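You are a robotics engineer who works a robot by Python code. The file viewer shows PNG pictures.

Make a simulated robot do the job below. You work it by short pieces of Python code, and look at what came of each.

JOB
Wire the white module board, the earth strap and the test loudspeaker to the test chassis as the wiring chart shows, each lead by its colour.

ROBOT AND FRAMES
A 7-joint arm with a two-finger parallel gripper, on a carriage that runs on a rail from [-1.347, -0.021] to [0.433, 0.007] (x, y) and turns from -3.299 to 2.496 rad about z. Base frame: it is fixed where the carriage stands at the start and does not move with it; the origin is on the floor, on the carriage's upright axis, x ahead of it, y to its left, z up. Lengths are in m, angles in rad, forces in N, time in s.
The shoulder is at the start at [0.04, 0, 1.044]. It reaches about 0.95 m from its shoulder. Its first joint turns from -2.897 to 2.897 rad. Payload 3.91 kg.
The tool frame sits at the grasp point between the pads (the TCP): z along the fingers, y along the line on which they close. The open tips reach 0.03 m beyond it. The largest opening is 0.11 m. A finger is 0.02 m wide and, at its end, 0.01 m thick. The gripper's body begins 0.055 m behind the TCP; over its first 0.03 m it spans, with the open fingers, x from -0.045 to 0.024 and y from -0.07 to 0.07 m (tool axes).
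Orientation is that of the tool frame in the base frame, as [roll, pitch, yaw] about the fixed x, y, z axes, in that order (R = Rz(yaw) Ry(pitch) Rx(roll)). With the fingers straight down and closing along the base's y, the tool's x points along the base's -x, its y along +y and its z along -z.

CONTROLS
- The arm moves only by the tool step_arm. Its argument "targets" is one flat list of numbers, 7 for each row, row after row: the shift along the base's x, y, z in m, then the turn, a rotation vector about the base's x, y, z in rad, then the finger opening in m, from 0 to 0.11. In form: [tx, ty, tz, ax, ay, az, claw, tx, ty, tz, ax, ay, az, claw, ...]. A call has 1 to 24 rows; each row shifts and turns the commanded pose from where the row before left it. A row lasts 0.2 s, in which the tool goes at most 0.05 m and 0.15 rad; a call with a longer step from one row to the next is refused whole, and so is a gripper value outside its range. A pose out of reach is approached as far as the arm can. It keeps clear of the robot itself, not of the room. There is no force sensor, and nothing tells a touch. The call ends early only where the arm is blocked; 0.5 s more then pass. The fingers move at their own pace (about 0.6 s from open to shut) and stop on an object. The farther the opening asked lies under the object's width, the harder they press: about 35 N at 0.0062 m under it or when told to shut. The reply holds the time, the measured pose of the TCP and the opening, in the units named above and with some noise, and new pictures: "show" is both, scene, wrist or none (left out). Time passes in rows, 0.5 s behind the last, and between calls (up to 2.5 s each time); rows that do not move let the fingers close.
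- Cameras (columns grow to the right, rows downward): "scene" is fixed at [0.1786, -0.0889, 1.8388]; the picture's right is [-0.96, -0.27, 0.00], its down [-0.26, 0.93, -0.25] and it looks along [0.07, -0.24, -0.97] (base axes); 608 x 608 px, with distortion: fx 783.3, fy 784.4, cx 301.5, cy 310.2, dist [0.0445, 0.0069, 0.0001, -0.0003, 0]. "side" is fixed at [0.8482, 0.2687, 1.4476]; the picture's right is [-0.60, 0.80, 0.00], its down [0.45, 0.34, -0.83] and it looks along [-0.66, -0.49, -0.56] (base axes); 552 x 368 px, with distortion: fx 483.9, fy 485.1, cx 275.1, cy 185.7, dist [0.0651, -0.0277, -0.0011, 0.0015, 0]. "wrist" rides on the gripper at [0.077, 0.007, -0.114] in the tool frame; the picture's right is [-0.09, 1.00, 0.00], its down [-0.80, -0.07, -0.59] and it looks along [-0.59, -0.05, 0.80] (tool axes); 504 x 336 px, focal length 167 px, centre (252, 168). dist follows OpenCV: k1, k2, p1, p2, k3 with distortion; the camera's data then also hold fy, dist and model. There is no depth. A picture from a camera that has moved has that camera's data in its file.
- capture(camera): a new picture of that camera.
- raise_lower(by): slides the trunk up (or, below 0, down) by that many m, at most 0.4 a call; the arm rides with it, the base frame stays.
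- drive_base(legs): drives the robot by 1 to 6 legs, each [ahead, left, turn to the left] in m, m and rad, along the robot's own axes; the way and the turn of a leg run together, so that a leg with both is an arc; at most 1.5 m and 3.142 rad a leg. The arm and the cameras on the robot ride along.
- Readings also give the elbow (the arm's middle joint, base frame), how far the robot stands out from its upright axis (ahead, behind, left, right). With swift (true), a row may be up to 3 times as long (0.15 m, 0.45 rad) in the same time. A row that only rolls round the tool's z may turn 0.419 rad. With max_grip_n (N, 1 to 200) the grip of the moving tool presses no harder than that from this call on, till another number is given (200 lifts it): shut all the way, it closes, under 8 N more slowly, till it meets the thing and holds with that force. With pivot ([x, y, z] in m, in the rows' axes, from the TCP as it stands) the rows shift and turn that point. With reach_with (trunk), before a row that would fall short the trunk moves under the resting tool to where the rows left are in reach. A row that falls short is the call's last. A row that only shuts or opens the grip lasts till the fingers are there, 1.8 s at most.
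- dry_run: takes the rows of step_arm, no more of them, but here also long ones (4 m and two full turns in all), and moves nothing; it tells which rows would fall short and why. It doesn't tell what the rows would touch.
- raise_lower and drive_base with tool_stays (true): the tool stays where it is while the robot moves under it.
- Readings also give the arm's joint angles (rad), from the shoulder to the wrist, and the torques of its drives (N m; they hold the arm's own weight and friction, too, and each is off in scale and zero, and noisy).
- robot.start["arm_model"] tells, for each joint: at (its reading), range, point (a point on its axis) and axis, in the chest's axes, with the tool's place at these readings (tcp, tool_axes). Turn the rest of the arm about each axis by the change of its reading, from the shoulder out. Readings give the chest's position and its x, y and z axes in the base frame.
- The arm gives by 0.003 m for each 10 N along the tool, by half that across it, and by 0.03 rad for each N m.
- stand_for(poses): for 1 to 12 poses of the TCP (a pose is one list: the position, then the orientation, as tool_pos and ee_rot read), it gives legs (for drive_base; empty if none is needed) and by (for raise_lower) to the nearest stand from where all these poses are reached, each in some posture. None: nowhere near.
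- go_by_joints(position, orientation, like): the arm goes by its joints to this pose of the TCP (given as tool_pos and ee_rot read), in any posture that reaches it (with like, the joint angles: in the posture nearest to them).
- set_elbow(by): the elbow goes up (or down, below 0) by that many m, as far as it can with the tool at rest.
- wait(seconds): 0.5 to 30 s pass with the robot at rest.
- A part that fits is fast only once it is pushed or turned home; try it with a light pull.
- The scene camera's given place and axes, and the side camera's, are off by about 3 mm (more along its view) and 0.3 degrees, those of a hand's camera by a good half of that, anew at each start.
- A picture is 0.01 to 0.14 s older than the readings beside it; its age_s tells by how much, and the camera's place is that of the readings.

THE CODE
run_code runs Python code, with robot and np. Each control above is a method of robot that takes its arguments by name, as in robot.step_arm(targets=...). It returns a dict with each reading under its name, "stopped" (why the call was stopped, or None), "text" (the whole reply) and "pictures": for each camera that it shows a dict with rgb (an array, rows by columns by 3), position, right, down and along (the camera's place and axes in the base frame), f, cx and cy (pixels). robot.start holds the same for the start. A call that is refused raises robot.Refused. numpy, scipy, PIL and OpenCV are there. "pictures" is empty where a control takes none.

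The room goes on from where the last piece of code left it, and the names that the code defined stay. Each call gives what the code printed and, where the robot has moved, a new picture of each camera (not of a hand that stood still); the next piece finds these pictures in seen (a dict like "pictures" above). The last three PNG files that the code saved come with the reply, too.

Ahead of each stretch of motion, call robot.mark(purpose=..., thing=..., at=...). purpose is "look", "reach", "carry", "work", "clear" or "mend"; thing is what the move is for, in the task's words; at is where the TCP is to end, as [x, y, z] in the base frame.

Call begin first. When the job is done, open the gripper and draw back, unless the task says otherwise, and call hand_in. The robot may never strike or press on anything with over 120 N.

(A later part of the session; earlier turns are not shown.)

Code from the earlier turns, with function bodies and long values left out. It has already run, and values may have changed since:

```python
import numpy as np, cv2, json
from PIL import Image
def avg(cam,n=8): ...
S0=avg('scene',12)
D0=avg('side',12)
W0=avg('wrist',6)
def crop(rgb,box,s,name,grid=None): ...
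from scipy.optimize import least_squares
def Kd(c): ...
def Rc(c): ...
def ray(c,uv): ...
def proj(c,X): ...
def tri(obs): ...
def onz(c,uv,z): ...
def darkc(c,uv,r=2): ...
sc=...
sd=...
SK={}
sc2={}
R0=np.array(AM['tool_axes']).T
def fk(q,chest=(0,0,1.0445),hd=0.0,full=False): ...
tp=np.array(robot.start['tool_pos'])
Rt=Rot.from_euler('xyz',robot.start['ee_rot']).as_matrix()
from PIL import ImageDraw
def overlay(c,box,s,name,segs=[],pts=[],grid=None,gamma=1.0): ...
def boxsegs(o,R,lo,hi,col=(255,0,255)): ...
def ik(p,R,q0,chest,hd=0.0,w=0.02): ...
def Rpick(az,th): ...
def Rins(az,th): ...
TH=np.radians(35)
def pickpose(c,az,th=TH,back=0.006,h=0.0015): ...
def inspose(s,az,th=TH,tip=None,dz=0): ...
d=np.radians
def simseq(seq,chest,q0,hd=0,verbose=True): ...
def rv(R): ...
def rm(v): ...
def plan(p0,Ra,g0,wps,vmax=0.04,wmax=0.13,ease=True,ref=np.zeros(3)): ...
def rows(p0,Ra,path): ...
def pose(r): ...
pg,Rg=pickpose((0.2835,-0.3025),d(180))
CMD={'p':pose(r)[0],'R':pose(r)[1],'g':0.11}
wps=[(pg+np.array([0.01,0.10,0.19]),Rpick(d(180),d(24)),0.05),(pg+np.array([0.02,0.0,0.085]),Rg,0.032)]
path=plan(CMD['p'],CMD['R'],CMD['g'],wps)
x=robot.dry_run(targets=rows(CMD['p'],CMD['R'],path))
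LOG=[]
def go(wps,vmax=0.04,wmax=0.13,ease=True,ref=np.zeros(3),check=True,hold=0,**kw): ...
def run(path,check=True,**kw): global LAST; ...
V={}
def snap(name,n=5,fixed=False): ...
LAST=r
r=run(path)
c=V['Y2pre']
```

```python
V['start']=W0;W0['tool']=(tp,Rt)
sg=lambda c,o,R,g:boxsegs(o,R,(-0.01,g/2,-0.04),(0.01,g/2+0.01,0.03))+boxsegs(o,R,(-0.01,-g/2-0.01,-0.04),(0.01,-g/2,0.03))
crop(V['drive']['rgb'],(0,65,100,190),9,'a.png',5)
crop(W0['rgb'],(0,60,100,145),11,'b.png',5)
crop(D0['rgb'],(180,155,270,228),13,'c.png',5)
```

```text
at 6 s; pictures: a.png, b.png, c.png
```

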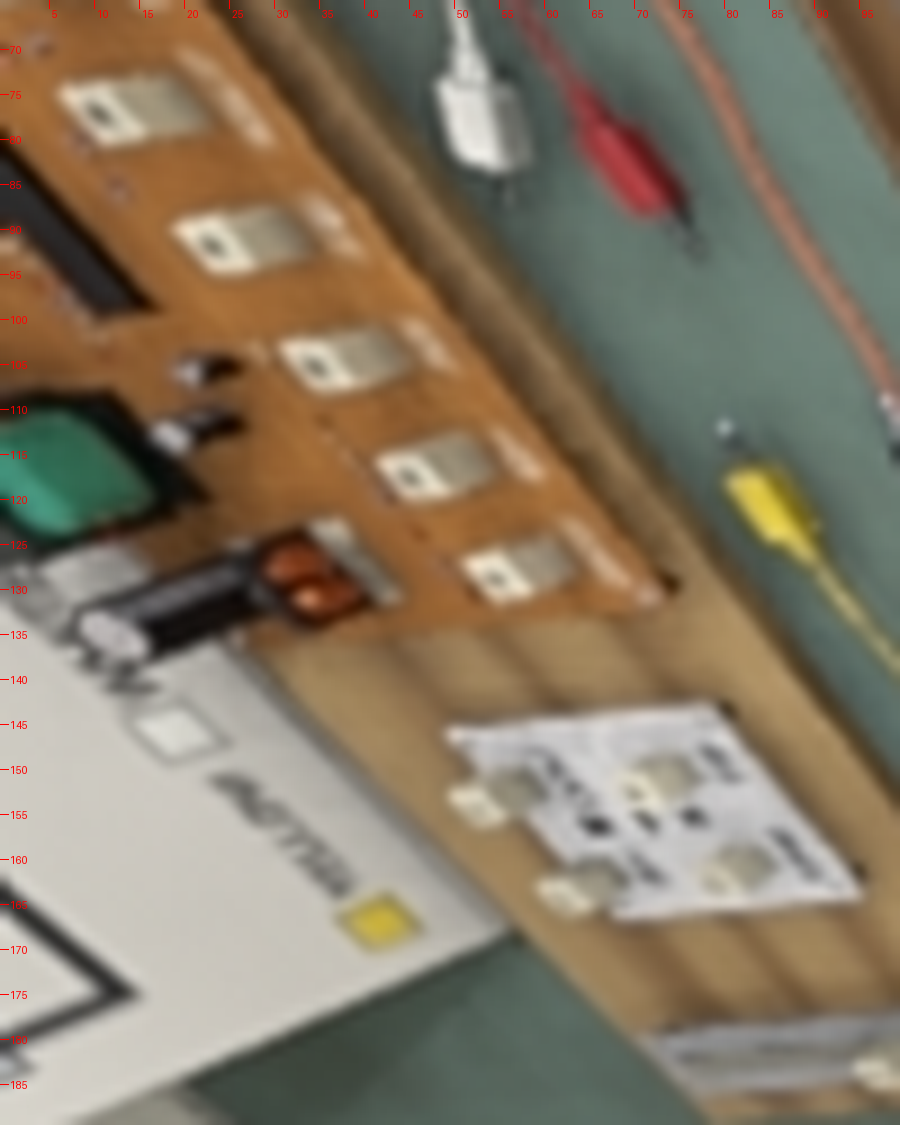

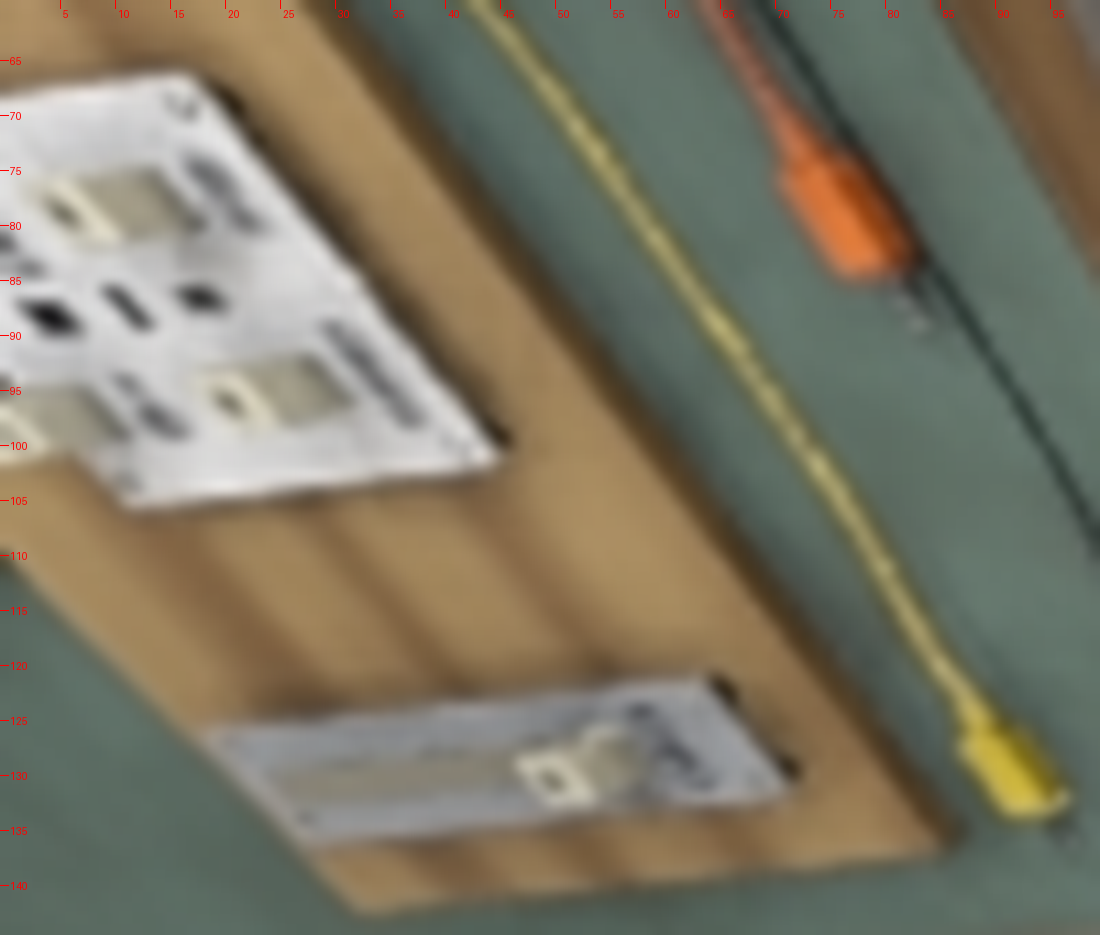

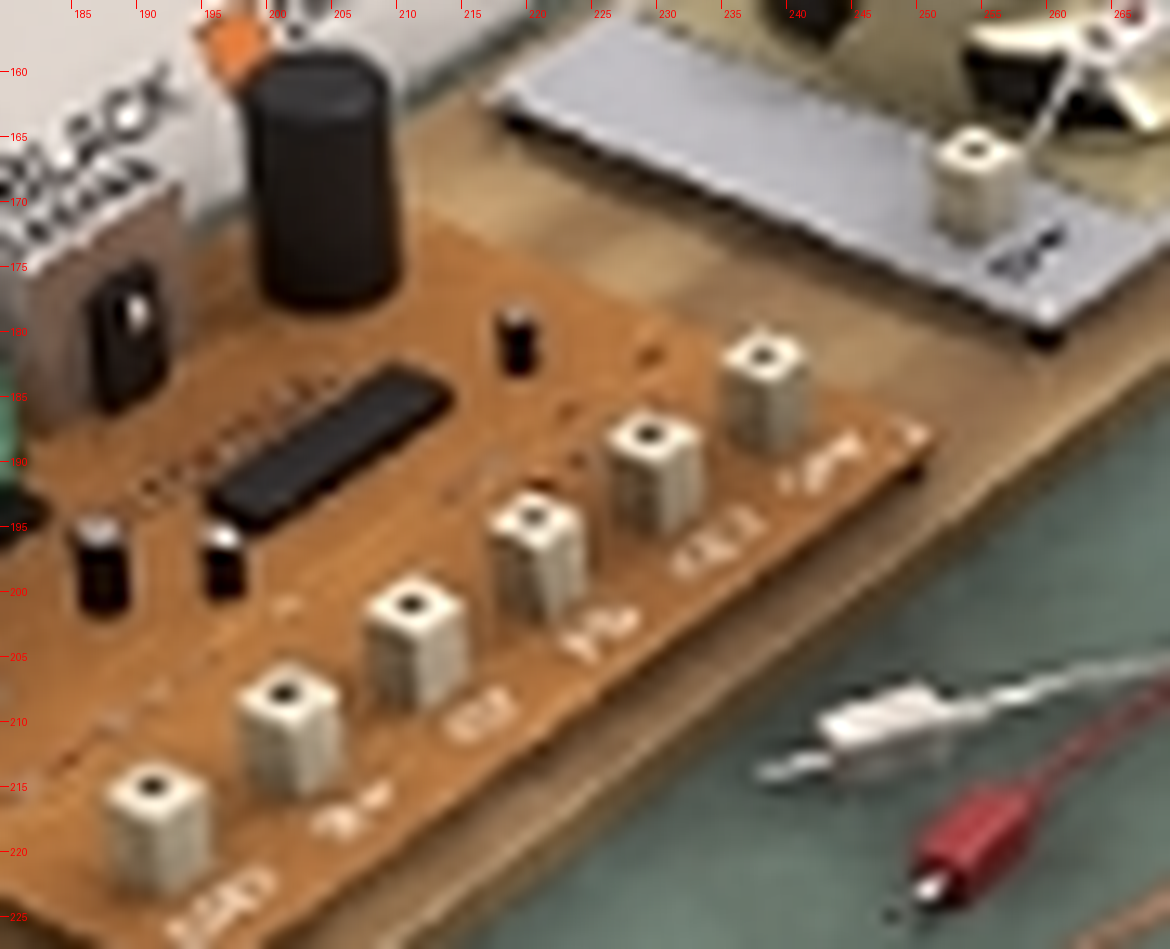

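```python
from scipy import ndimage as ndi
def spot(c,uv,rad=1.2,sig=0.5,sign=1):
    g=c.get('flt',c['rgb'].astype(float)).mean(2)*sign;u,v=int(round(uv[0])),int(round(uv[1]))
    gp=np.pad(g,8,mode='edge');w=gp[v:v+17,u:u+17]
    if sig: w=ndi.gaussian_filter(w,sig)
    s=np.arange(-rad,rad+1e-6,0.04);xx,yy=np.meshgrid(s+uv[0]-u+8,s+uv[1]-v+8)
    z=ndi.map_coordinates(w,[yy,xx],order=3);j,i=np.unravel_index(z.argmin(),z.shape)
    return np.array([xx[j,i]+u-8,yy[j,i]+v-8])
OBS=[] # view, landmark, uv, sigma
for k in sc:
    OBS.append(('scene',k,spot(S0,sc2[k]),0.15));OBS.append(('side',k,spot(D0,sd[k],0.8,0),0.2))
for k,u in {'C_KEY':(10.3,77),'C_FB':(23,91.7),'C_AV':(34.6,105),'C_B+':(45,117.3),'C_DRV':(54.4,128.7),'M_DRV':(52.3,154)}.items(): OBS.append(('drive',k,spot(V['drive'],u,0.8,0),0.3))
for k,u in {'M_FB':(5.2,78.6),'M_GND':(20.4,95.8),'E_GND':(49.7,130.2)}.items(): OBS.append(('start',k,spot(W0,u,0.8,0),0.3))
for k,u in {'C_DRV':(199.06,143.94),'C_B+':(196.81,120.13),'C_AV':(194.63,96.16),'C_FB':(192.47,72.09),'C_KEY':(190.09,47.9),'C_SPK':(187.84,23.55)}.items(): OBS.append(('Y2pre',k,spot(V['Y2pre'],u,1,0.7),0.12))
# plug tips
for k,a,b in [('Y2tip',(286,341.3),(224.2,231.8)),('W1tip',(333.6,342),(237.8,213.9)),('Y1tip',(95,292.3),(121.6,313)),('K1tip',(84.6,333.2),(146.6,326.7))]:
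    OBS.append(('scene',k,np.array(a),0.5));OBS.append(('side',k,np.array(b),0.5))
OBS.append(('Y2pre','Y2tip',np.array([248.5,123.3]),0.4))
FIX={'scene':S0,'side':D0}
CAMT=np.array([0.077,0.0065,-0.114]);RCT=Rc(W0)@R0  # camera axes in tool frame (rows)
# fingertip corners seen in the wrist camera: (tool point, uv)
FOB=[((0.01,0.0552,0.03),(311.6,128.2)),((-0.01,0.0552,0.03),(308.9,146.4)),((0.01,-0.0552,0.03),(191.6,138.3)),((-0.01,-0.0552,0.03),(197,156.0)),((0.01,0.0161,0.03),(268.9,131.8)),((0.01,-0.0161,0.03),(231.8,134.8))]
def toolof(c):
    R=Rc(c).T@RCT;return np.array(c['position'])-R@CAMT,R
def fixcam(c,x,df=0,k1=0):
    q=dict(c);R=Rc(c);q['position']=np.array(c['position'])+R.T@x[:3];Rn=rm(x[3:6])@R
    q['right'],q['down'],q['along']=Rn
    if 'dist' not in c:
        q['f']=c['f']*(1+df);q['cx']=c['cx']-0.5;q['cy']=c['cy']-0.5;q['dist']=np.array([k1,0,0,0,0])
    return q
TC={'position':CAMT,'right':RCT[0],'down':RCT[1],'along':RCT[2],'f':166.9,'cx':252.,'cy':168.}
def BA(sdf=0.003,sk=0.002,sodo=0.001,spos=0.0002,srot=0.0005,verbose=True):
    global CAL,LM,VOFF
    names=sorted({o[1] for o in OBS});views=sorted({o[0] for o in OBS}-set(FIX))
    init={}
    for k in names:
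        init[k]=SK[k] if k in SK else tri([((FIX.get(o[0]) or V[o[0]]),o[2]) for o in OBS if o[1]==k])[0]
    nv=len(views);x0=np.r_[np.zeros(20+6*nv),np.array([init[k] for k in names]).ravel()]
    byv={v:[o for o in OBS if o[0]==v] for v in views+list(FIX)}
    def res(x,det=False):
        L=dict(zip(names,x[20+6*nv:].reshape(-1,3)));r=[];D={}
        for v,oo in byv.items():
            if v=='scene':cc=fixcam(S0,x[0:6])
            elif v=='side':cc=fixcam(D0,x[6:12])
            else:
                i=views.index(v);cc=fixcam(V[v],x[12:18]+x[20+6*i:26+6*i],x[18],x[19])
            e=proj(cc,np.array([L[o[1]] for o in oo])).reshape(-1,2)-np.array([o[2] for o in oo]);D[v]=e
            r.append((e/np.array([o[3] for o in oo])[:,None]).ravel())
        cc=fixcam(TC,x[12:18],x[18],x[19]);e=proj(cc,np.array([f[0] for f in FOB]))-np.array([f[1] for f in FOB]);D['fing']=e;r.append(e.ravel()/0.6)
        pr=np.array([0.003,0.003,0.006,0.005,0.005,0.005]);r+=[x[0:6]/pr,x[6:12]/pr,x[12:18]/(pr*0.6),[x[18]/sdf,x[19]/sk]]
        for i,v in enumerate(views): r.append(x[20+6*i:26+6*i]/(np.array([spos]*3+[srot]*3) if v!='start' else np.array([sodo]*3+[sodo*2]*3)))
        zs=np.array([L[k][2] for k in SK]);r.append((zs-zs.mean())/0.0001)
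        C=np.array([L[k] for k in ['C_DRV','C_B+','C_AV','C_FB','C_KEY','C_SPK']]);r.append((np.diff(C,2,axis=0)/0.0001).ravel())
        zs=np.array([L[k][2] for k in names if k.endswith('tip')]);r.append((zs-zs.mean())/0.0007)
        return (L,D) if det else np.concatenate(r)
    s=least_squares(res,x0,x_scale=0.001,loss='soft_l1',f_scale=2.5);LM,D=res(s.x,True);CAL=s.x[:20];VOFF={v:s.x[20+6*i:26+6*i] for i,v in enumerate(views)}
    cov=np.linalg.inv(s.jac.T@s.jac);sd_=np.sqrt(np.diag(cov))
    if verbose:
        print('cost',round(s.cost,1),'n',len(s.fun),len(x0));print('scene',(CAL[:6]*1e3).round(1),'side',(CAL[6:12]*1e3).round(1));print('wrist',(CAL[12:20]*1e3).round(2),'sd',(sd_[12:20]*1e3).round(2))
        for v,e in D.items():print(v,'rms',np.sqrt((e**2).mean()).round(2),'max',np.abs(e).max().round(2),(VOFF[v]*1e3).round(1) if v in VOFF else '')
        for i,k in enumerate(names):print(k,LM[k].round(4),(sd_[20+6*nv+3*i:23+6*nv+3*i]*1e3).round(1))
    return D
D=BA();print(D['fing'])
D=BA(sdf=0.02,sk=0.02,sodo=0.005)
```

```text
cost 14.5 n 174 86
scene [ 0.9 -0.4  4.3 -1.4 -2.4 -0.7] side [ 0.6  1.8 -3.   4.2 -1.8  1.4]
wrist [ 0.22  0.11  2.89 -1.16 -1.84 -1.21  1.85 -0.43] sd [0.4  0.41 0.9  2.09 1.83 1.65 2.84 1.27]
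Y2pre rms 0.06 max 0.18 [ 0.  -0.   0.   0.   0.  -0.1]
drive rms 0.23 max 0.71 [-0.   0.  -0.  -0.1  0.   0.1]
start rms 0.05 max 0.09 [ 0.3 -0.2  0.4  0.1 -1.2 -0.8]
scene rms 0.07 max 0.19 
side rms 0.1 max 0.22 
fing rms 0.54 max 1.08 
C_AV [ 0.2236 -0.3749  0.7959] [0.6 0.4 1.1]
C_B+ [ 0.2558 -0.3745  0.7959] [0.5 0.5 1.1]
C_DRV [ 0.288  -0.3742  0.7959] [0.4 0.5 1.1]
C_FB [ 0.1914 -0.3754  0.7959] [0.6 0.4 1.1]
C_KEY [ 0.1592 -0.3758  0.7959] [0.7 0.5 1.1]
C_SPK [ 0.1269 -0.3762  0.7959] [0.8 0.5 1.1]
E_GND [ 0.4943 -0.3887  0.7959] [0.7 0.8 1.1]
K1tip [ 0.5319 -0.2439  0.7629] [1.1 1.  1.5]
M_B+ [ 0.4036 -0.4461  0.7959] [0.6 0.8 1.1]
M_DRV [ 0.3652 -0.4468  0.796 ] [0.5 0.8 1.1]
M_FB [ 0.3646 -0.3883  0.7959] [0.5 0.6 1.1]
M_GND [ 0.4027 -0.3878  0.796 ] [0.6 0.7 1.1]
S_SPK [ 0.0481 -0.3891  0.7959] [1.1 0.6 1.1]
W1tip [ 0.1931 -0.3238  0.7631] [0.9 0.8 1.5]
Y1tip [ 0.5376 -0.3038  0.7628] [1.  1.  1.5]
Y2tip [ 0.2579 -0.3068  0.7628] [0.7 0.6 1.5]
[[-0.0815831  -0.22122321]
 [ 0.06709897  1.00796752]
 [-0.29183698 -0.26782559]
 [ 0.32873895  0.10141702]
 [-0.96881048 -0.17772048]
 [ 1.07886512 -0.24619459]]
cost 12.8 n 174 86
scene [ 0.9 -0.4  3.3 -1.3 -2.4 -0.4] side [ 0.7  2.  -3.9  4.2 -1.8  1.7]
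wrist [ 0.52  0.12  1.41 -1.11  0.07 -1.66 10.9  -1.37] sd [0.51 0.42 1.33 2.15 2.61 1.77 6.47 1.74]
Y2pre rms 0.04 max 0.15 [ 0.  0. -0.  0. -0. -0.]
drive rms 0.18 max 0.55 [-0.  -0.  -0.  -0.1  0.   0. ]
start rms 0.04 max 0.07 [-0.6 -0.4  1.3  3.4 -0.3 -3.3]
scene rms 0.07 max 0.21 
side rms 0.1 max 0.23 
fing rms 0.54 max 1.07 
C_AV [ 0.2236 -0.3751  0.7955] [0.6 0.5 1.1]
C_B+ [ 0.2558 -0.3747  0.7955] [0.5 0.5 1.1]
C_DRV [ 0.288  -0.3743  0.7955] [0.4 0.5 1.1]
C_FB [ 0.1913 -0.3755  0.7955] [0.7 0.5 1.1]
C_KEY [ 0.159  -0.3759  0.7955] [0.8 0.5 1.1]
C_SPK [ 0.1267 -0.3764  0.7955] [0.9 0.5 1.1]
E_GND [ 0.4946 -0.3887  0.7955] [0.8 0.9 1.1]
K1tip [ 0.5322 -0.2438  0.7624] [1.1 1.  1.5]
M_B+ [ 0.4038 -0.4463  0.7955] [0.6 0.8 1.1]
M_DRV [ 0.3653 -0.447   0.7955] [0.6 0.8 1.1]
M_FB [ 0.3647 -0.3884  0.7955] [0.5 0.7 1.1]
M_GND [ 0.4028 -0.3879  0.7955] [0.6 0.7 1.1]
S_SPK [ 0.0478 -0.3893  0.7955] [1.1 0.6 1.1]
W1tip [ 0.193  -0.3238  0.7625] [0.9 0.8 1.6]
Y1tip [ 0.5379 -0.3038  0.7623] [1.1 1.1 1.5]
Y2tip [ 0.2579 -0.307   0.7622] [0.7 0.6 1.5]
at 6 s; pictures: none, as the robot has not moved
```

```python
FOB=[((0.01,0.0561,0.03),(311.6,128.2)),((-0.01,0.0561,0.03),(308.9,146.4)),((0.01,-0.0561,0.03),(191.6,138.3)),((-0.01,-0.0561,0.03),(197,156.0)),((0.01,0.017,0.03),(268.9,131.8)),((0.01,-0.017,0.03),(231.8,134.8))]
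D=BA()
def cw(c): return fixcam(c,CAL[12:18],CAL[18],CAL[19])
def cs(c): return fixcam(c,CAL[0:6])
def cd(c): return fixcam(c,CAL[6:12])
za=LM['Y2tip'][2];ZT=za-0.006
c=cw(V['Y2pre'])
for u in [(248.5,123.3),(249,131.3),(245,131.6),(253,131),(246,146.5),(254.3,145.8),(250.8,152.5)]: print(u,onz(c,u,za).round(4),onz(c,u,za+0.006).round(4))
print(toolof(V['Y2pre'])[0]-CMD['p'],rv(toolof(V['Y2pre'])[1]@CMD['R'].T))
```

```text
cost 11.5 n 174 86
scene [ 0.7 -0.6  2.4 -1.7 -2.2 -0.1] side [ 0.6  1.4 -4.   3.4 -1.5  1.3]
wrist [ 0.13  0.34  0.47 -0.09 -2.67 -0.1   2.28 -0.11] sd [0.4  0.41 0.9  2.07 1.86 1.64 2.9  1.28]
Y2pre rms 0.07 max 0.23 [ 0.  -0.   0.  -0.  -0.  -0.1]
drive rms 0.23 max 0.7 [-0.   0.  -0.  -0.   0.   0.2]
start rms 0.05 max 0.07 [ 0.3 -0.2  0.4  0.1 -1.3 -0.7]
scene rms 0.08 max 0.23 
side rms 0.1 max 0.22 
fing rms 0.33 max 0.87 
C_AV [ 0.224  -0.375   0.7978] [0.6 0.4 1.1]
C_B+ [ 0.2562 -0.3746  0.7978] [0.5 0.4 1.1]
C_DRV [ 0.2884 -0.3742  0.7978] [0.4 0.5 1.1]
C_FB [ 0.1918 -0.3754  0.7978] [0.6 0.4 1.1]
C_KEY [ 0.1596 -0.3759  0.7978] [0.7 0.5 1.1]
C_SPK [ 0.1273 -0.3763  0.7978] [0.8 0.5 1.1]
E_GND [ 0.4947 -0.3886  0.7978] [0.7 0.8 1.1]
K1tip [ 0.5322 -0.2438  0.7648] [1.1 1.  1.5]
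M_B+ [ 0.404  -0.446   0.7978] [0.6 0.8 1.1]
M_DRV [ 0.3656 -0.4468  0.7978] [0.5 0.7 1.1]
M_FB [ 0.365  -0.3882  0.7978] [0.5 0.6 1.1]
M_GND [ 0.4031 -0.3877  0.7978] [0.6 0.7 1.1]
S_SPK [ 0.0485 -0.3892  0.7978] [1.1 0.6 1.1]
W1tip [ 0.1935 -0.3238  0.7649] [0.9 0.8 1.5]
Y1tip [ 0.538  -0.3037  0.7646] [1.  1.  1.5]
Y2tip [ 0.2583 -0.3068  0.7646] [0.7 0.6 1.5]
(248.5, 123.3) [ 0.2583 -0.3065  0.7646] [ 0.2597 -0.3062  0.7706]
(249, 131.3) [ 0.2705 -0.3066  0.7646] [ 0.2717 -0.3063  0.7706]
(245, 131.6) [ 0.2705 -0.3128  0.7646] [ 0.2716 -0.3124  0.7706]
(253, 131) [ 0.2705 -0.3004  0.7646] [ 0.2717 -0.3003  0.7706]
(246, 146.5) [ 0.2933 -0.3129  0.7646] [ 0.294  -0.3125  0.7706]
(254.3, 145.8) [ 0.2933 -0.3001  0.7646] [ 0.2939 -0.3     0.7706]
(250.8, 152.5) [ 0.3031 -0.3062  0.7646] [ 0.3035 -0.306   0.7706]
[-0.00087156  0.00116599 -0.00159314] [ 0.007021    0.00321641 -0.00005236]
at 6 s; pictures: none, as the robot has not moved
```

```python
def actual():
    c=robot.capture(camera='wrist')['pictures']['wrist'];return toolof(c)
def comp(p,R,g,rot=True):
    # command that should bring the true tool to (p,R), given the present tracking error
    pa,Ra=actual();return (p-(pa-CMD['p']),(CMD['R']@Ra.T@R) if rot else R,g)
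pg,Rg=pickpose((0.2828,-0.3063),d(180))
robot.mark(purpose='reach',thing='yellow lead, plug for chassis DRV',at=[float(x) for x in pg])
r=go([comp(pg+np.array([0.004,0,0.02]),Rg,0.026)],vmax=0.03)
c=snap('Y2pre2',fixed=True);print(toolof(c)[0]-pg,rv(toolof(c)[1]@Rg.T))
overlay(cw(c),(150,0,330,190),6,'a.png',pts=list(LM.values()),grid=10)
```

```text
t 6.8 rows 4 tcp [ 0.3006 -0.3071  0.812 ] err mm [-2.1  0.4 -0.1] rot err [0.0049 0.0054 0.0008] g 0.0256 stopped None
  q [0.36, 1.112, -0.227, 1.171, -0.089, 1.412, -0.478] tau [1.5, -27.6, -1.03, -6.95, -0.3, 0.7, -0.07] elbow [0.1692, -0.136, 1.1809] chest [-0.2014, -0.0042, 1.0439]
Y2pre2 cam in tool [ 0.0761  0.0063 -0.1157] [ 0.0017 -0.0023  0.0018]
[ 0.00465833 -0.00111172  0.02241406] [-0.00299584  0.00081417 -0.00013563]
at 7 s; pictures: scene, wrist, side, a.png
```

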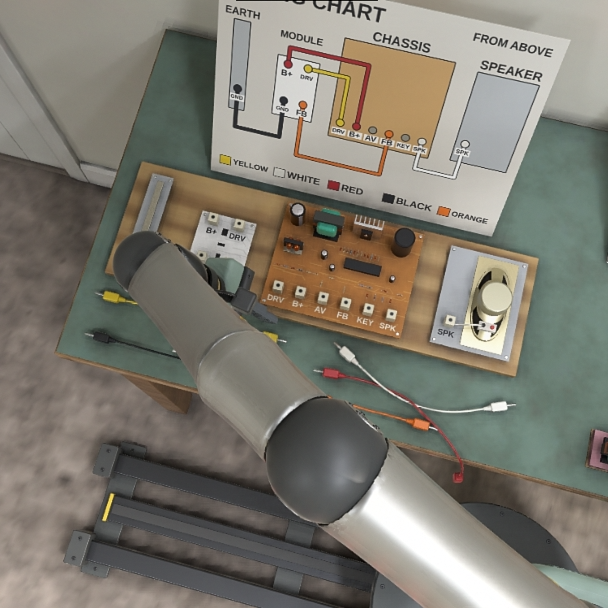

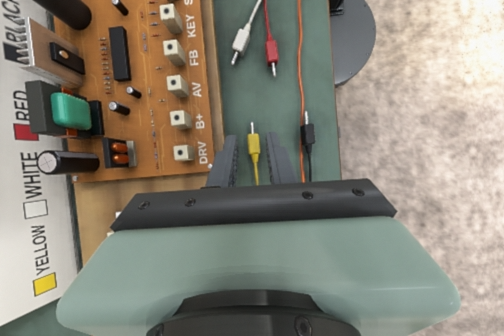

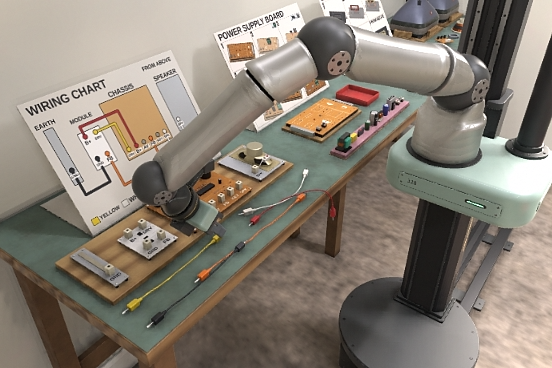

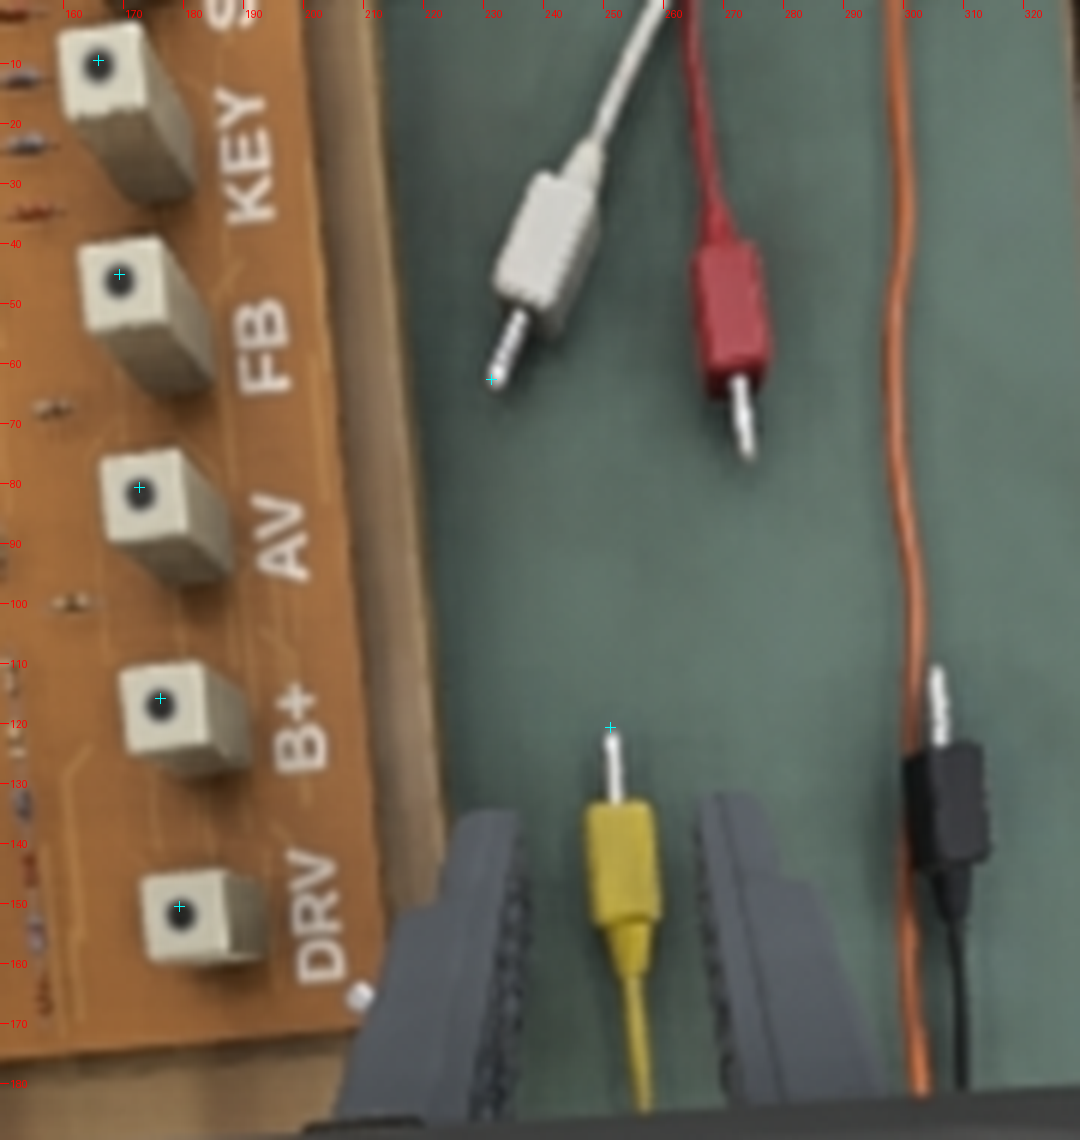

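```python
def addview(name,keys,sig=0.12,rad=2.0,g=0.8):
    global OBS
    OBS=[o for o in OBS if not(o[0]==name and o[1] in keys)]
    for k in keys:
        u0=proj(cw(V[name]),LM[k]);u=spot(V[name],u0,rad,g);OBS.append((name,k,u,sig));print(name,k,u.round(2),(u-u0).round(2))
addview('Y2pre2',['C_DRV','C_B+','C_AV','C_FB','C_KEY'])
OBS.append(('Y2pre2','Y2tip',np.array([251.3,121.3]),0.4));OBS.append(('Y2pre2','W1tip',np.array([231.8,64.3]),0.5))
D=BA();D=BA(spos=0.0007,srot=0.002)
for nm,(cm,r) in zip(['Y2pre','Y2pre2'],LOG):
    p,R=fk(np.array(r['joint angles']),r['chest position']);pc,Rcam=toolof(V[nm]);pr,Rr=pose(r)
    print(nm,'fk-cam',((p-pc)*1e3).round(1),rv(R@Rcam.T).round(4),'read-cam',((pr-pc)*1e3).round(1),rv(Rr@Rcam.T).round(4),'cam-cmd',((pc-cm['p'])*1e3).round(1),rv(Rcam@cm['R'].T).round(4))
print(LAST['text'])
```

```text
Y2pre2 C_DRV [179.66 152.05] [0.16 1.4 ]
Y2pre2 C_B+ [176.31 117.12] [0.12 1.24]
Y2pre2 C_AV [172.91  81.89] [0.08 1.12]
Y2pre2 C_FB [169.44  46.39] [0.04 1.08]
Y2pre2 C_KEY [165.96  10.51] [0.04 1.  ]
cost 17.7 n 194 92
scene [ 0.6 -0.5  3.9 -1.9 -1.4 -0.2] side [ 0.5  1.4 -3.5  3.6 -1.1  1.2]
wrist [ 0.02 -0.03  0.43  2.29 -3.41  0.18  2.1  -0.51] sd [0.38 0.39 0.86 1.91 1.72 1.48 2.65 1.22]
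Y2pre rms 0.08 max 0.24 [ 0.   0.3 -0.   0.3 -0.   0. ]
Y2pre2 rms 0.1 max 0.22 [-0.  -0.4  0.  -0.2  0.  -0.2]
drive rms 0.25 max 0.74 [-0.   0.  -0.   0.  -0.   0.2]
start rms 0.05 max 0.09 [ 0.2 -0.2  0.4 -0.  -1.1 -0.7]
scene rms 0.08 max 0.29 
side rms 0.13 max 0.39 
fing rms 0.33 max 0.88 
C_AV [ 0.2249 -0.3748  0.7981] [0.5 0.4 0.9]
C_B+ [ 0.2571 -0.3744  0.7981] [0.4 0.4 0.9]
C_DRV [ 0.2892 -0.374   0.7981] [0.4 0.4 0.9]
C_FB [ 0.1927 -0.3752  0.7981] [0.5 0.4 0.9]
C_KEY [ 0.1606 -0.3757  0.7981] [0.6 0.4 0.9]
C_SPK [ 0.1284 -0.3761  0.7981] [0.7 0.4 0.9]
E_GND [ 0.4952 -0.3884  0.7981] [0.7 0.8 0.9]
K1tip [ 0.5327 -0.2438  0.765 ] [1.  0.9 1.3]
M_B+ [ 0.4047 -0.4458  0.7981] [0.6 0.7 0.9]
M_DRV [ 0.3664 -0.4465  0.7981] [0.5 0.7 0.9]
M_FB [ 0.3657 -0.388   0.7981] [0.5 0.5 0.9]
M_GND [ 0.4037 -0.3875  0.7981] [0.5 0.6 0.9]
S_SPK [ 0.0497 -0.389   0.7981] [0.9 0.6 0.9]
W1tip [ 0.1948 -0.3236  0.765 ] [0.7 0.6 1.3]
Y1tip [ 0.5385 -0.3037  0.7649] [1.  1.  1.3]
Y2tip [ 0.2588 -0.3068  0.7649] [0.5 0.4 1.3]
cost 12.6 n 194 92
scene [ 0.6 -0.5  3.7 -1.8 -1.7 -0.3] side [ 0.5  1.3 -3.2  3.4 -1.3  1. ]
wrist [ 0.07  0.4   0.49 -0.42 -2.99 -0.4   1.73  0.16] sd [0.45 0.43 0.89 2.18 2.22 1.77 2.83 1.32]
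Y2pre rms 0.09 max 0.28 [ 0.1  0.4 -0.1  0.2 -0.  -0.5]
Y2pre2 rms 0.09 max 0.26 [-0.1 -0.7  0.1 -0.5  0.1 -0.8]
drive rms 0.2 max 0.59 [-0.1  0.2 -0.1 -0.5 -0.3  2. ]
start rms 0.04 max 0.07 [ 0.2  0.   0.3  0.5 -1.  -0.1]
scene rms 0.07 max 0.23 
side rms 0.12 max 0.38 
fing rms 0.32 max 0.86 
C_AV [ 0.2246 -0.3746  0.7985] [0.7 0.7 1.2]
C_B+ [ 0.2568 -0.3742  0.7985] [0.7 0.7 1.2]
C_DRV [ 0.2889 -0.3738  0.7985] [0.6 0.7 1.2]
C_FB [ 0.1925 -0.375   0.7985] [0.8 0.7 1.2]
C_KEY [ 0.1603 -0.3755  0.7985] [0.9 0.8 1.2]
C_SPK [ 0.1281 -0.3759  0.7985] [0.9 0.8 1.2]
E_GND [ 0.4948 -0.3882  0.7985] [0.9 1.  1.2]
K1tip [ 0.5324 -0.2438  0.7654] [1.2 1.1 1.5]
M_B+ [ 0.4043 -0.4456  0.7985] [0.8 1.  1.2]
M_DRV [ 0.366  -0.4463  0.7985] [0.8 1.  1.2]
M_FB [ 0.3653 -0.3879  0.7985] [0.7 0.8 1.2]
M_GND [ 0.4034 -0.3874  0.7985] [0.8 0.9 1.2]
S_SPK [ 0.0494 -0.3888  0.7985] [1.2 0.9 1.2]
W1tip [ 0.1944 -0.3235  0.7654] [0.9 0.8 1.5]
Y1tip [ 0.5381 -0.3036  0.7652] [1.2 1.1 1.5]
Y2tip [ 0.2585 -0.3067  0.7653] [0.7 0.7 1.5]
Y2pre fk-cam [ 0.6 -0.5 -0.6] [-0.0011 -0.0015 -0.0011] read-cam [-0.1  0.3 -0.4] [-0.0016 -0.0021  0.0019] cam-cmd [-0.9  1.2 -1.6] [ 0.007   0.0032 -0.0001]
Y2pre2 fk-cam [-1.1 -1.1 -0.8] [-0.0002  0.0015 -0.0011] read-cam [-1.9  0.3 -0.9] [0.0009 0.0013 0.001 ] cam-cmd [-0.2  0.1  0.8] [ 0.004   0.004  -0.0002]
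time: 6.8
tool_pos: [0.3006, -0.3071, 0.812]
ee_rot: [-3.139, -0.613, 3.141]
gripper_width: 0.0256
joint angles: [0.36, 1.112, -0.227, 1.171, -0.089, 1.412, -0.478]
joint torques: [1.5, -27.6, -1.03, -6.95, -0.3, 0.7, -0.07]
elbow: [0.1692, -0.136, 1.1809]
joints allow a turn about the tool's z of: [4.014, -2.967]
trunk travel left (down, up): [-0.489, 0.101]
robot x, y, heading: [-0.2005, -0.004, -0.0]
stands out: [0.847, 1.356, 0.22, 0.36]
chest position: [-0.2014, -0.0042, 1.0439]
chest axes: [[1.0, 0.0, 0.0], [0.0, 1.0, 0.0], [0.0, 0.0, 1.0]]
at 7 s; pictures: none, as the robot has not moved
```

```python
def locate(name,spos=0.0008,srot=0.002,verbose=True):
    oo=[o for o in OBS if o[0]==name and o[1] in LM];X=np.array([LM[o[1]] for o in oo]);U=np.array([o[2] for o in oo]);sg_=np.array([o[3] for o in oo])[:,None]
    f=lambda x:np.r_[((proj(fixcam(V[name],CAL[12:18]+x,CAL[18],CAL[19]),X).reshape(-1,2)-U)/sg_).ravel(),x[:3]/spos,x[3:]/srot]
    s=least_squares(f,np.zeros(6),x_scale=0.001,loss='soft_l1',f_scale=2.5);VOFF[name]=s.x
    if verbose:print(name,'offset',(s.x*1e3).round(1),'rms px',np.sqrt(((s.fun[:-6].reshape(-1,2)*sg_)**2).mean()).round(2),len(oo))
    return camv(name)
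def camv(name): return fixcam(V[name],CAL[12:18]+VOFF.get(name,np.zeros(6)),CAL[18],CAL[19])
def toolv(name): return toolof(fixcam(V[name],VOFF.get(name,np.zeros(6))))
def compv(name,p,R,g):
    pa,Ra=toolv(name);cp,cR=V[name]['cmd'];return (p-(pa-cp),cR@Ra.T@R,g)
ZA=0.7654;ZT=ZA-0.006
c=camv('Y2pre2');A=np.array([onz(c,u,ZA+0.006) for u in [(247,133.4),(258,133.1),(248.7,153.3),(259.8,152.8)]]);print(A.round(4),A.mean(0))
pg,Rg=pickpose(A.mean(0),d(180.2),back=0.0075,h=0.0018);print(pg,toolv('Y2pre2')[0])
w=compv('Y2pre2',pg,Rg,0.024)
r=go([w],vmax=0.012)
c=snap('Y2down');addview('Y2down',['C_DRV','C_B+','C_AV','C_FB']);locate('Y2down');print((toolv('Y2down')[0]-pg)*1e3)
overlay(camv('Y2down'),(215,105,295,175),12,'a.png',pts=[LM['Y2tip']],grid=5)
```

```text
[[ 0.2721 -0.3121  0.7714]
 [ 0.2728 -0.3004  0.7714]
 [ 0.2933 -0.3118  0.7714]
 [ 0.2937 -0.3     0.7714]] [ 0.28299468 -0.30607131  0.7714    ]
[ 0.29951035 -0.30601366  0.79151033] [ 0.30171591 -0.30747829  0.81275528]
t 8.0 rows 3 tcp [ 0.2979 -0.3071  0.7911] err mm [-2.6 -1.1  0.3] rot err [ 0.0027 -0.0034 -0.0052] g 0.0243 stopped None
  q [0.363, 1.14, -0.22, 1.178, -0.084, 1.372, -0.473] tau [0.89, -27.53, -1.21, -6.71, -0.35, 0.8, -0.05] elbow [0.1728, -0.1401, 1.168] chest [-0.2013, -0.0042, 1.0439]
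Y2down cam in tool [ 0.0756  0.006  -0.1146] [ 0.0004 -0.0003 -0.    ]
Y2down C_DRV [165.04 153.45] [-1.36  0.12]
Y2down C_B+ [160.75 112.38] [-1.48 -0.12]
Y2down C_AV [156.57  70.73] [-1.4  -0.32]
Y2down C_FB [152.13  28.74] [-1.48 -0.24]
Y2down offset [ 0.8  0.   0.4 -0.6 -0.7 -0.4] rms px 0.06 4
[-0.23266198 -0.5489954  -1.12669306]
at 8 s; pictures: scene, wrist, side, a.png
```

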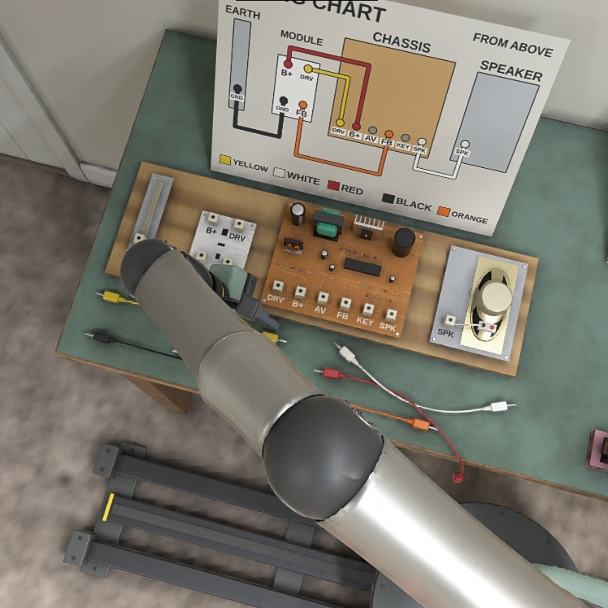

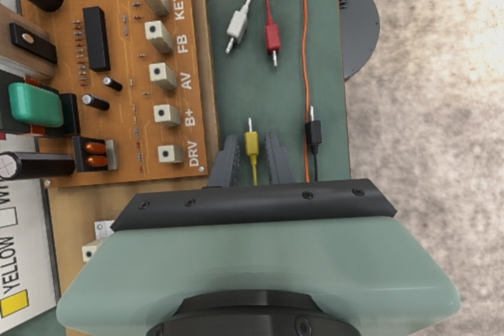

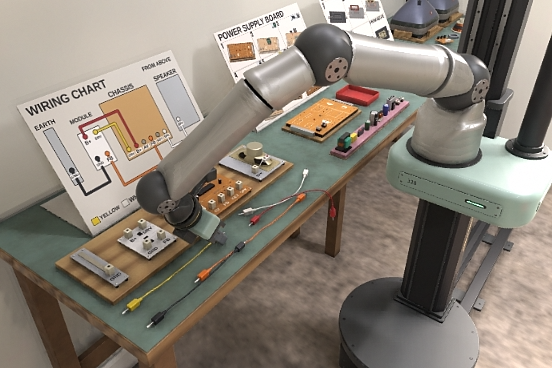

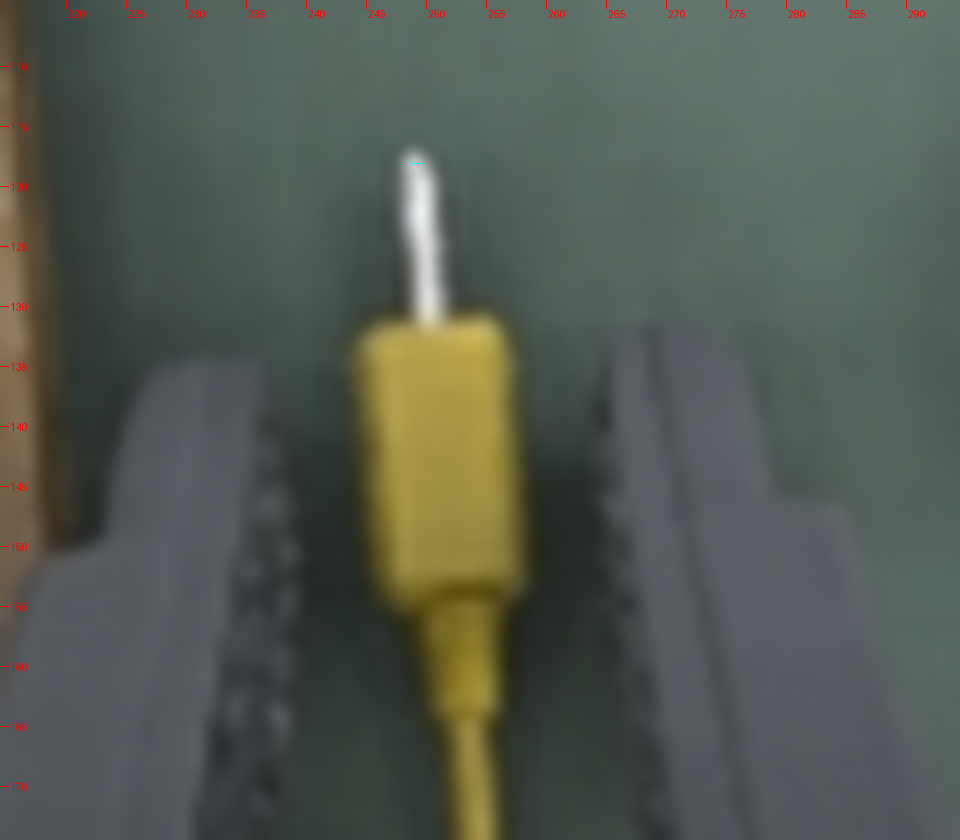

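```python
def grip(g,**kw): return run([(CMD['p'].copy(),CMD['R'].copy(),g)],check=False,**kw)
r=grip(0.0)
c=snap('Y2grip');addview('Y2grip',['C_DRV','C_B+','C_AV','C_FB']);locate('Y2grip');print((toolv('Y2grip')[0]-pg)*1e3)
overlay(camv('Y2grip'),(215,105,295,175),12,'a.png',pts=[LM['Y2tip']],grid=5)
```

```text
t 8.6 rows 1 tcp [ 0.2979 -0.3071  0.7913] err mm [-2.6 -1.1  0.5] rot err [ 0.0027 -0.0034 -0.0052] g 0.011 stopped None
  q [0.363, 1.14, -0.22, 1.178, -0.084, 1.37, -0.473] tau [0.65, -26.93, -1.32, -6.85, -0.26, 0.81, 0.05] elbow [0.1728, -0.1401, 1.168] chest [-0.2014, -0.0042, 1.0439]
Y2grip cam in tool [ 0.0756  0.0059 -0.1145] [ 0.0004 -0.0006 -0.    ]
Y2grip C_DRV [165.19 153.44] [-1.4   0.16]
Y2grip C_B+ [160.85 112.52] [-1.56  0.04]
Y2grip C_AV [156.63  71.01] [-1.52 -0.04]
Y2grip C_FB [152.27  28.71] [-1.52 -0.28]
Y2grip offset [ 0.8 -0.2  0.4  0.1 -0.8 -0.2] rms px 0.04 4
[-0.28839964 -0.57433133 -0.98555199]
at 9 s; pictures: scene, wrist, side, a.png
```

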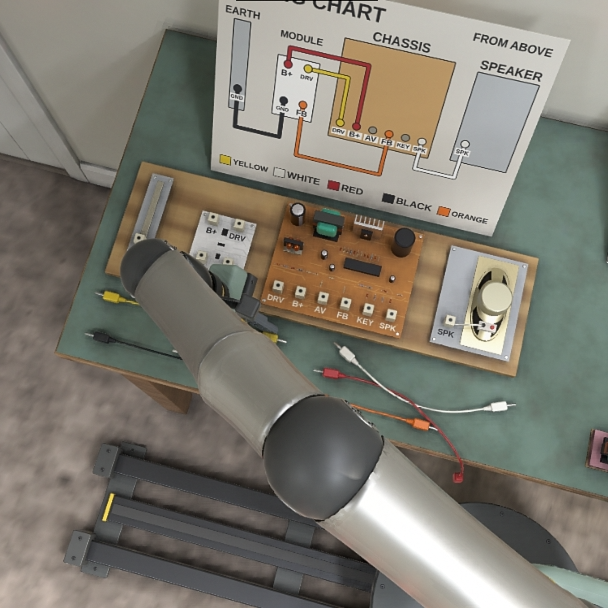

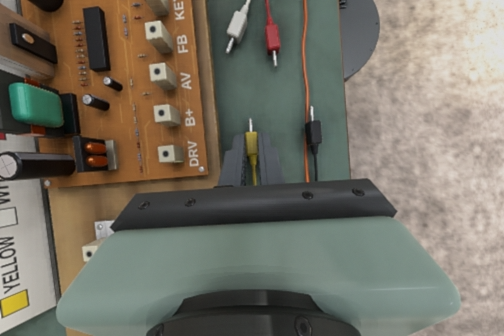

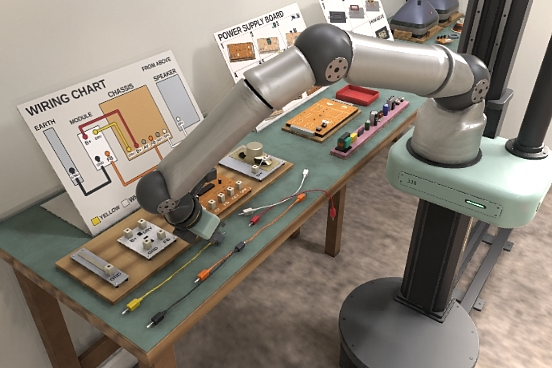

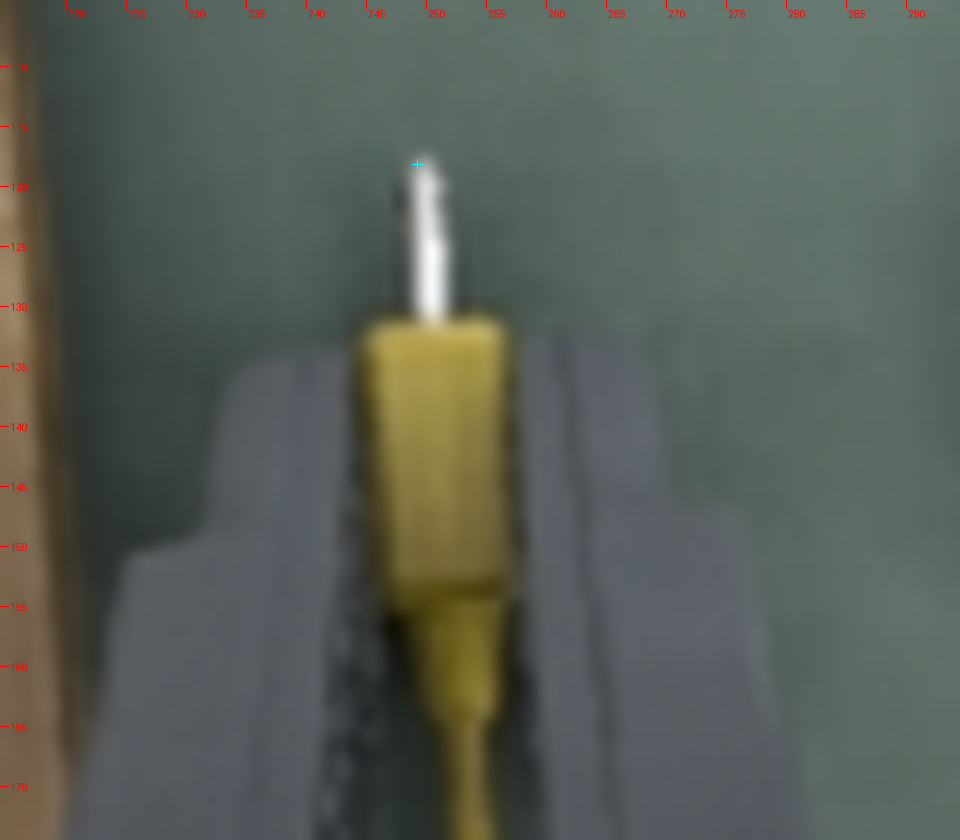

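```python
def tipfrom(name,uv,z=None):
    X=onz(camv(name),uv,ZA if z is None else z);p,R=toolv(name);return R.T@(X-p)
TIP=tipfrom('Y2grip',(249.9,117.5));print('tip in tool',TIP)
PAX=np.array([np.cos(TH),0,np.sin(TH)]) # plug axis in tool
def attip(X,R,g=0.0,tip=None): return (np.array(X)-R@(TIP if tip is None else tip),R,g)
def mix(Ra,Rb,t): return rm(t*rv(Rb@Ra.T))@Ra
Ri=Rins(d(90),TH);Ra=CMD['R'];t0=CMD['p']+Ra@TIP;s=LM['C_DRV']
wps=[attip(t0+[0,0.003,0.02],mix(Ra,Ri,0.06)),attip((0.25,-0.29,0.812),mix(Ra,Ri,0.5)),attip((0.264,-0.305,0.818),mix(Ra,Ri,0.8)),attip(s+[0,0,0.014],Ri)]
path=plan(CMD['p'],CMD['R'],0,wps,ref=TIP);print(len(path))
def simpath(path):
    q=np.array(LAST['joint angles']);ch=LAST['chest position'];mx=0;m6=9
    for p,R,g in path:
        qn,e=ik(p,R,q,ch);mx=max(mx,np.abs(qn-q).max());m6=min(m6,abs(qn[5]));q=qn
    print('sim end q',q.round(2),'max step',round(mx,2),'min|q6|',round(m6,2),'err',round(e,4))
simpath(path)
robot.mark(purpose='carry',thing='yellow plug to chassis DRV',at=[float(x) for x in attip(s+[0,0,-0.013],Ri)[0]])
r=run(path);c=snap('Y2hov',fixed=True)
overlay(cw(c),(110,60,390,200),5,'a.png',pts=[LM[k] for k in SK],grid=10)
```

```text
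tip in tool [0.01975215 0.00044551 0.0441176 ]
18
sim end q [-0.43  1.25 -1.11  1.91  0.29  0.2   1.22] max step 0.12 min|q6| 0.19 err 0.0
t 12.7 rows 18 tcp [ 0.2882 -0.3479  0.8516] err mm [-0.3  1.1 -2.4] rot err [-0.0041 -0.0021  0.0032] g 0.011 stopped None
  q [-0.429, 1.255, -1.108, 1.913, 0.311, 0.19, 1.199] tau [0.81, -20.3, -8.61, -2.8, -0.16, -0.18, -0.06] elbow [0.1837, 0.1176, 1.1451] chest [-0.2013, -0.0041, 1.0439]
Y2hov cam in tool [ 0.0749  0.0061 -0.1129] [ 0.0012  0.0024 -0.0022]
at 14 s; pictures: scene, wrist, side, a.png
```

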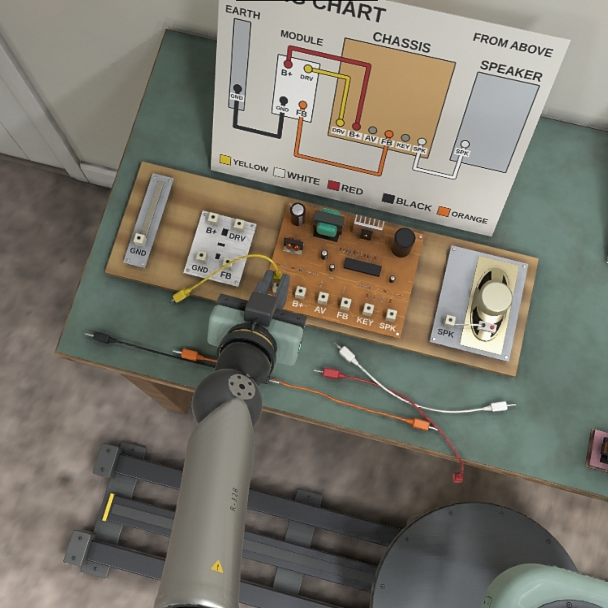

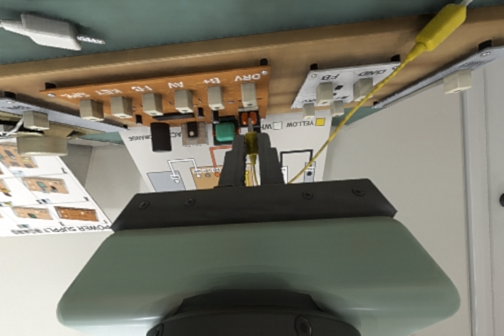

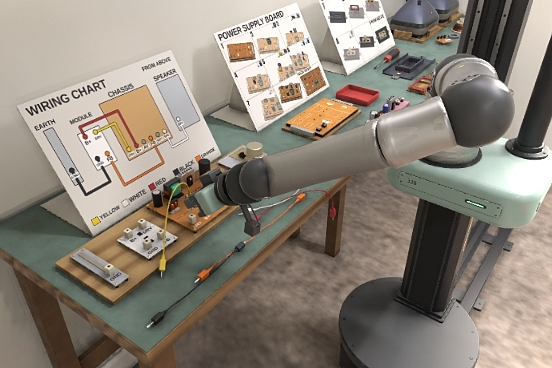

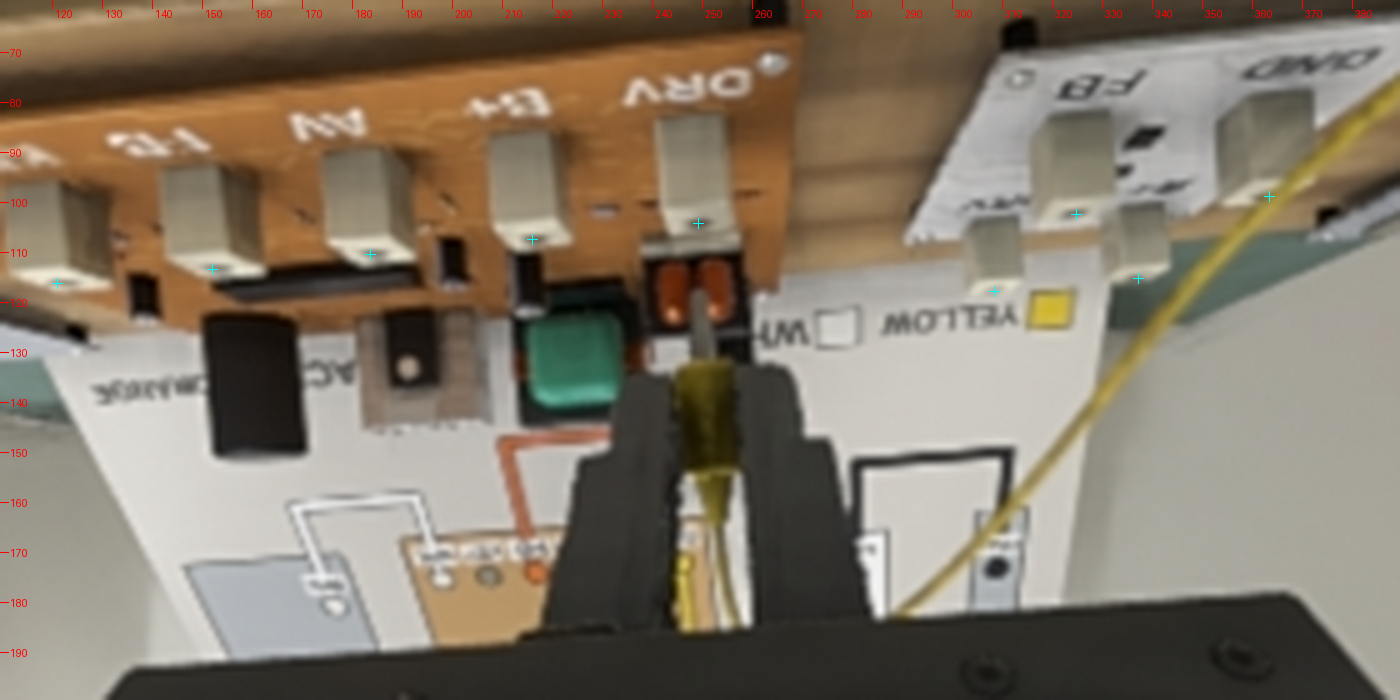

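```python
addview('Y2hov',['C_DRV','C_B+','C_AV','C_FB','C_KEY','M_FB','M_GND'],sig=0.2,rad=1.3,g=0.4)
c=V['Y2hov']
def marks(name,box,s,fn,gamma=1.0):
    overlay(cw(V[name]),box,s,fn,grid=5,gamma=gamma);im=Image.open(fn);dd=ImageDraw.Draw(im)
    for o in OBS:
        if o[0]==name:
            x,y=(o[2][0]-box[0]+0.5)*s,(o[2][1]-box[1]+0.5)*s;dd.ellipse([x-2,y-2,x+2,y+2],fill=(255,0,0))
    im.save(fn)
marks('Y2hov',(170,80,280,140),12,'a.png');marks('Y2hov',(290,70,390,125),12,'b.png')
overlay(cs(c['scene']),(160,235,310,320),9,'c.png',grid=10)
```

```text
Y2hov C_DRV [249.63 104.21] [ 0.46 -0.02]
Y2hov C_B+ [216.72 107.48] [0.7  0.14]
Y2hov C_AV [184.56 110.24] [ 0.94 -0.14]
Y2hov C_FB [153.17 113.18] [ 1.22 -0.18]
Y2hov C_KEY [122.3  116.09] [ 1.3  -0.18]
Y2hov M_FB [324.41 102.11] [-0.3  -0.26]
Y2hov M_GND [362.06  99.24] [-1.3   0.42]
at 14 s; pictures: a.png, b.png, c.png
```

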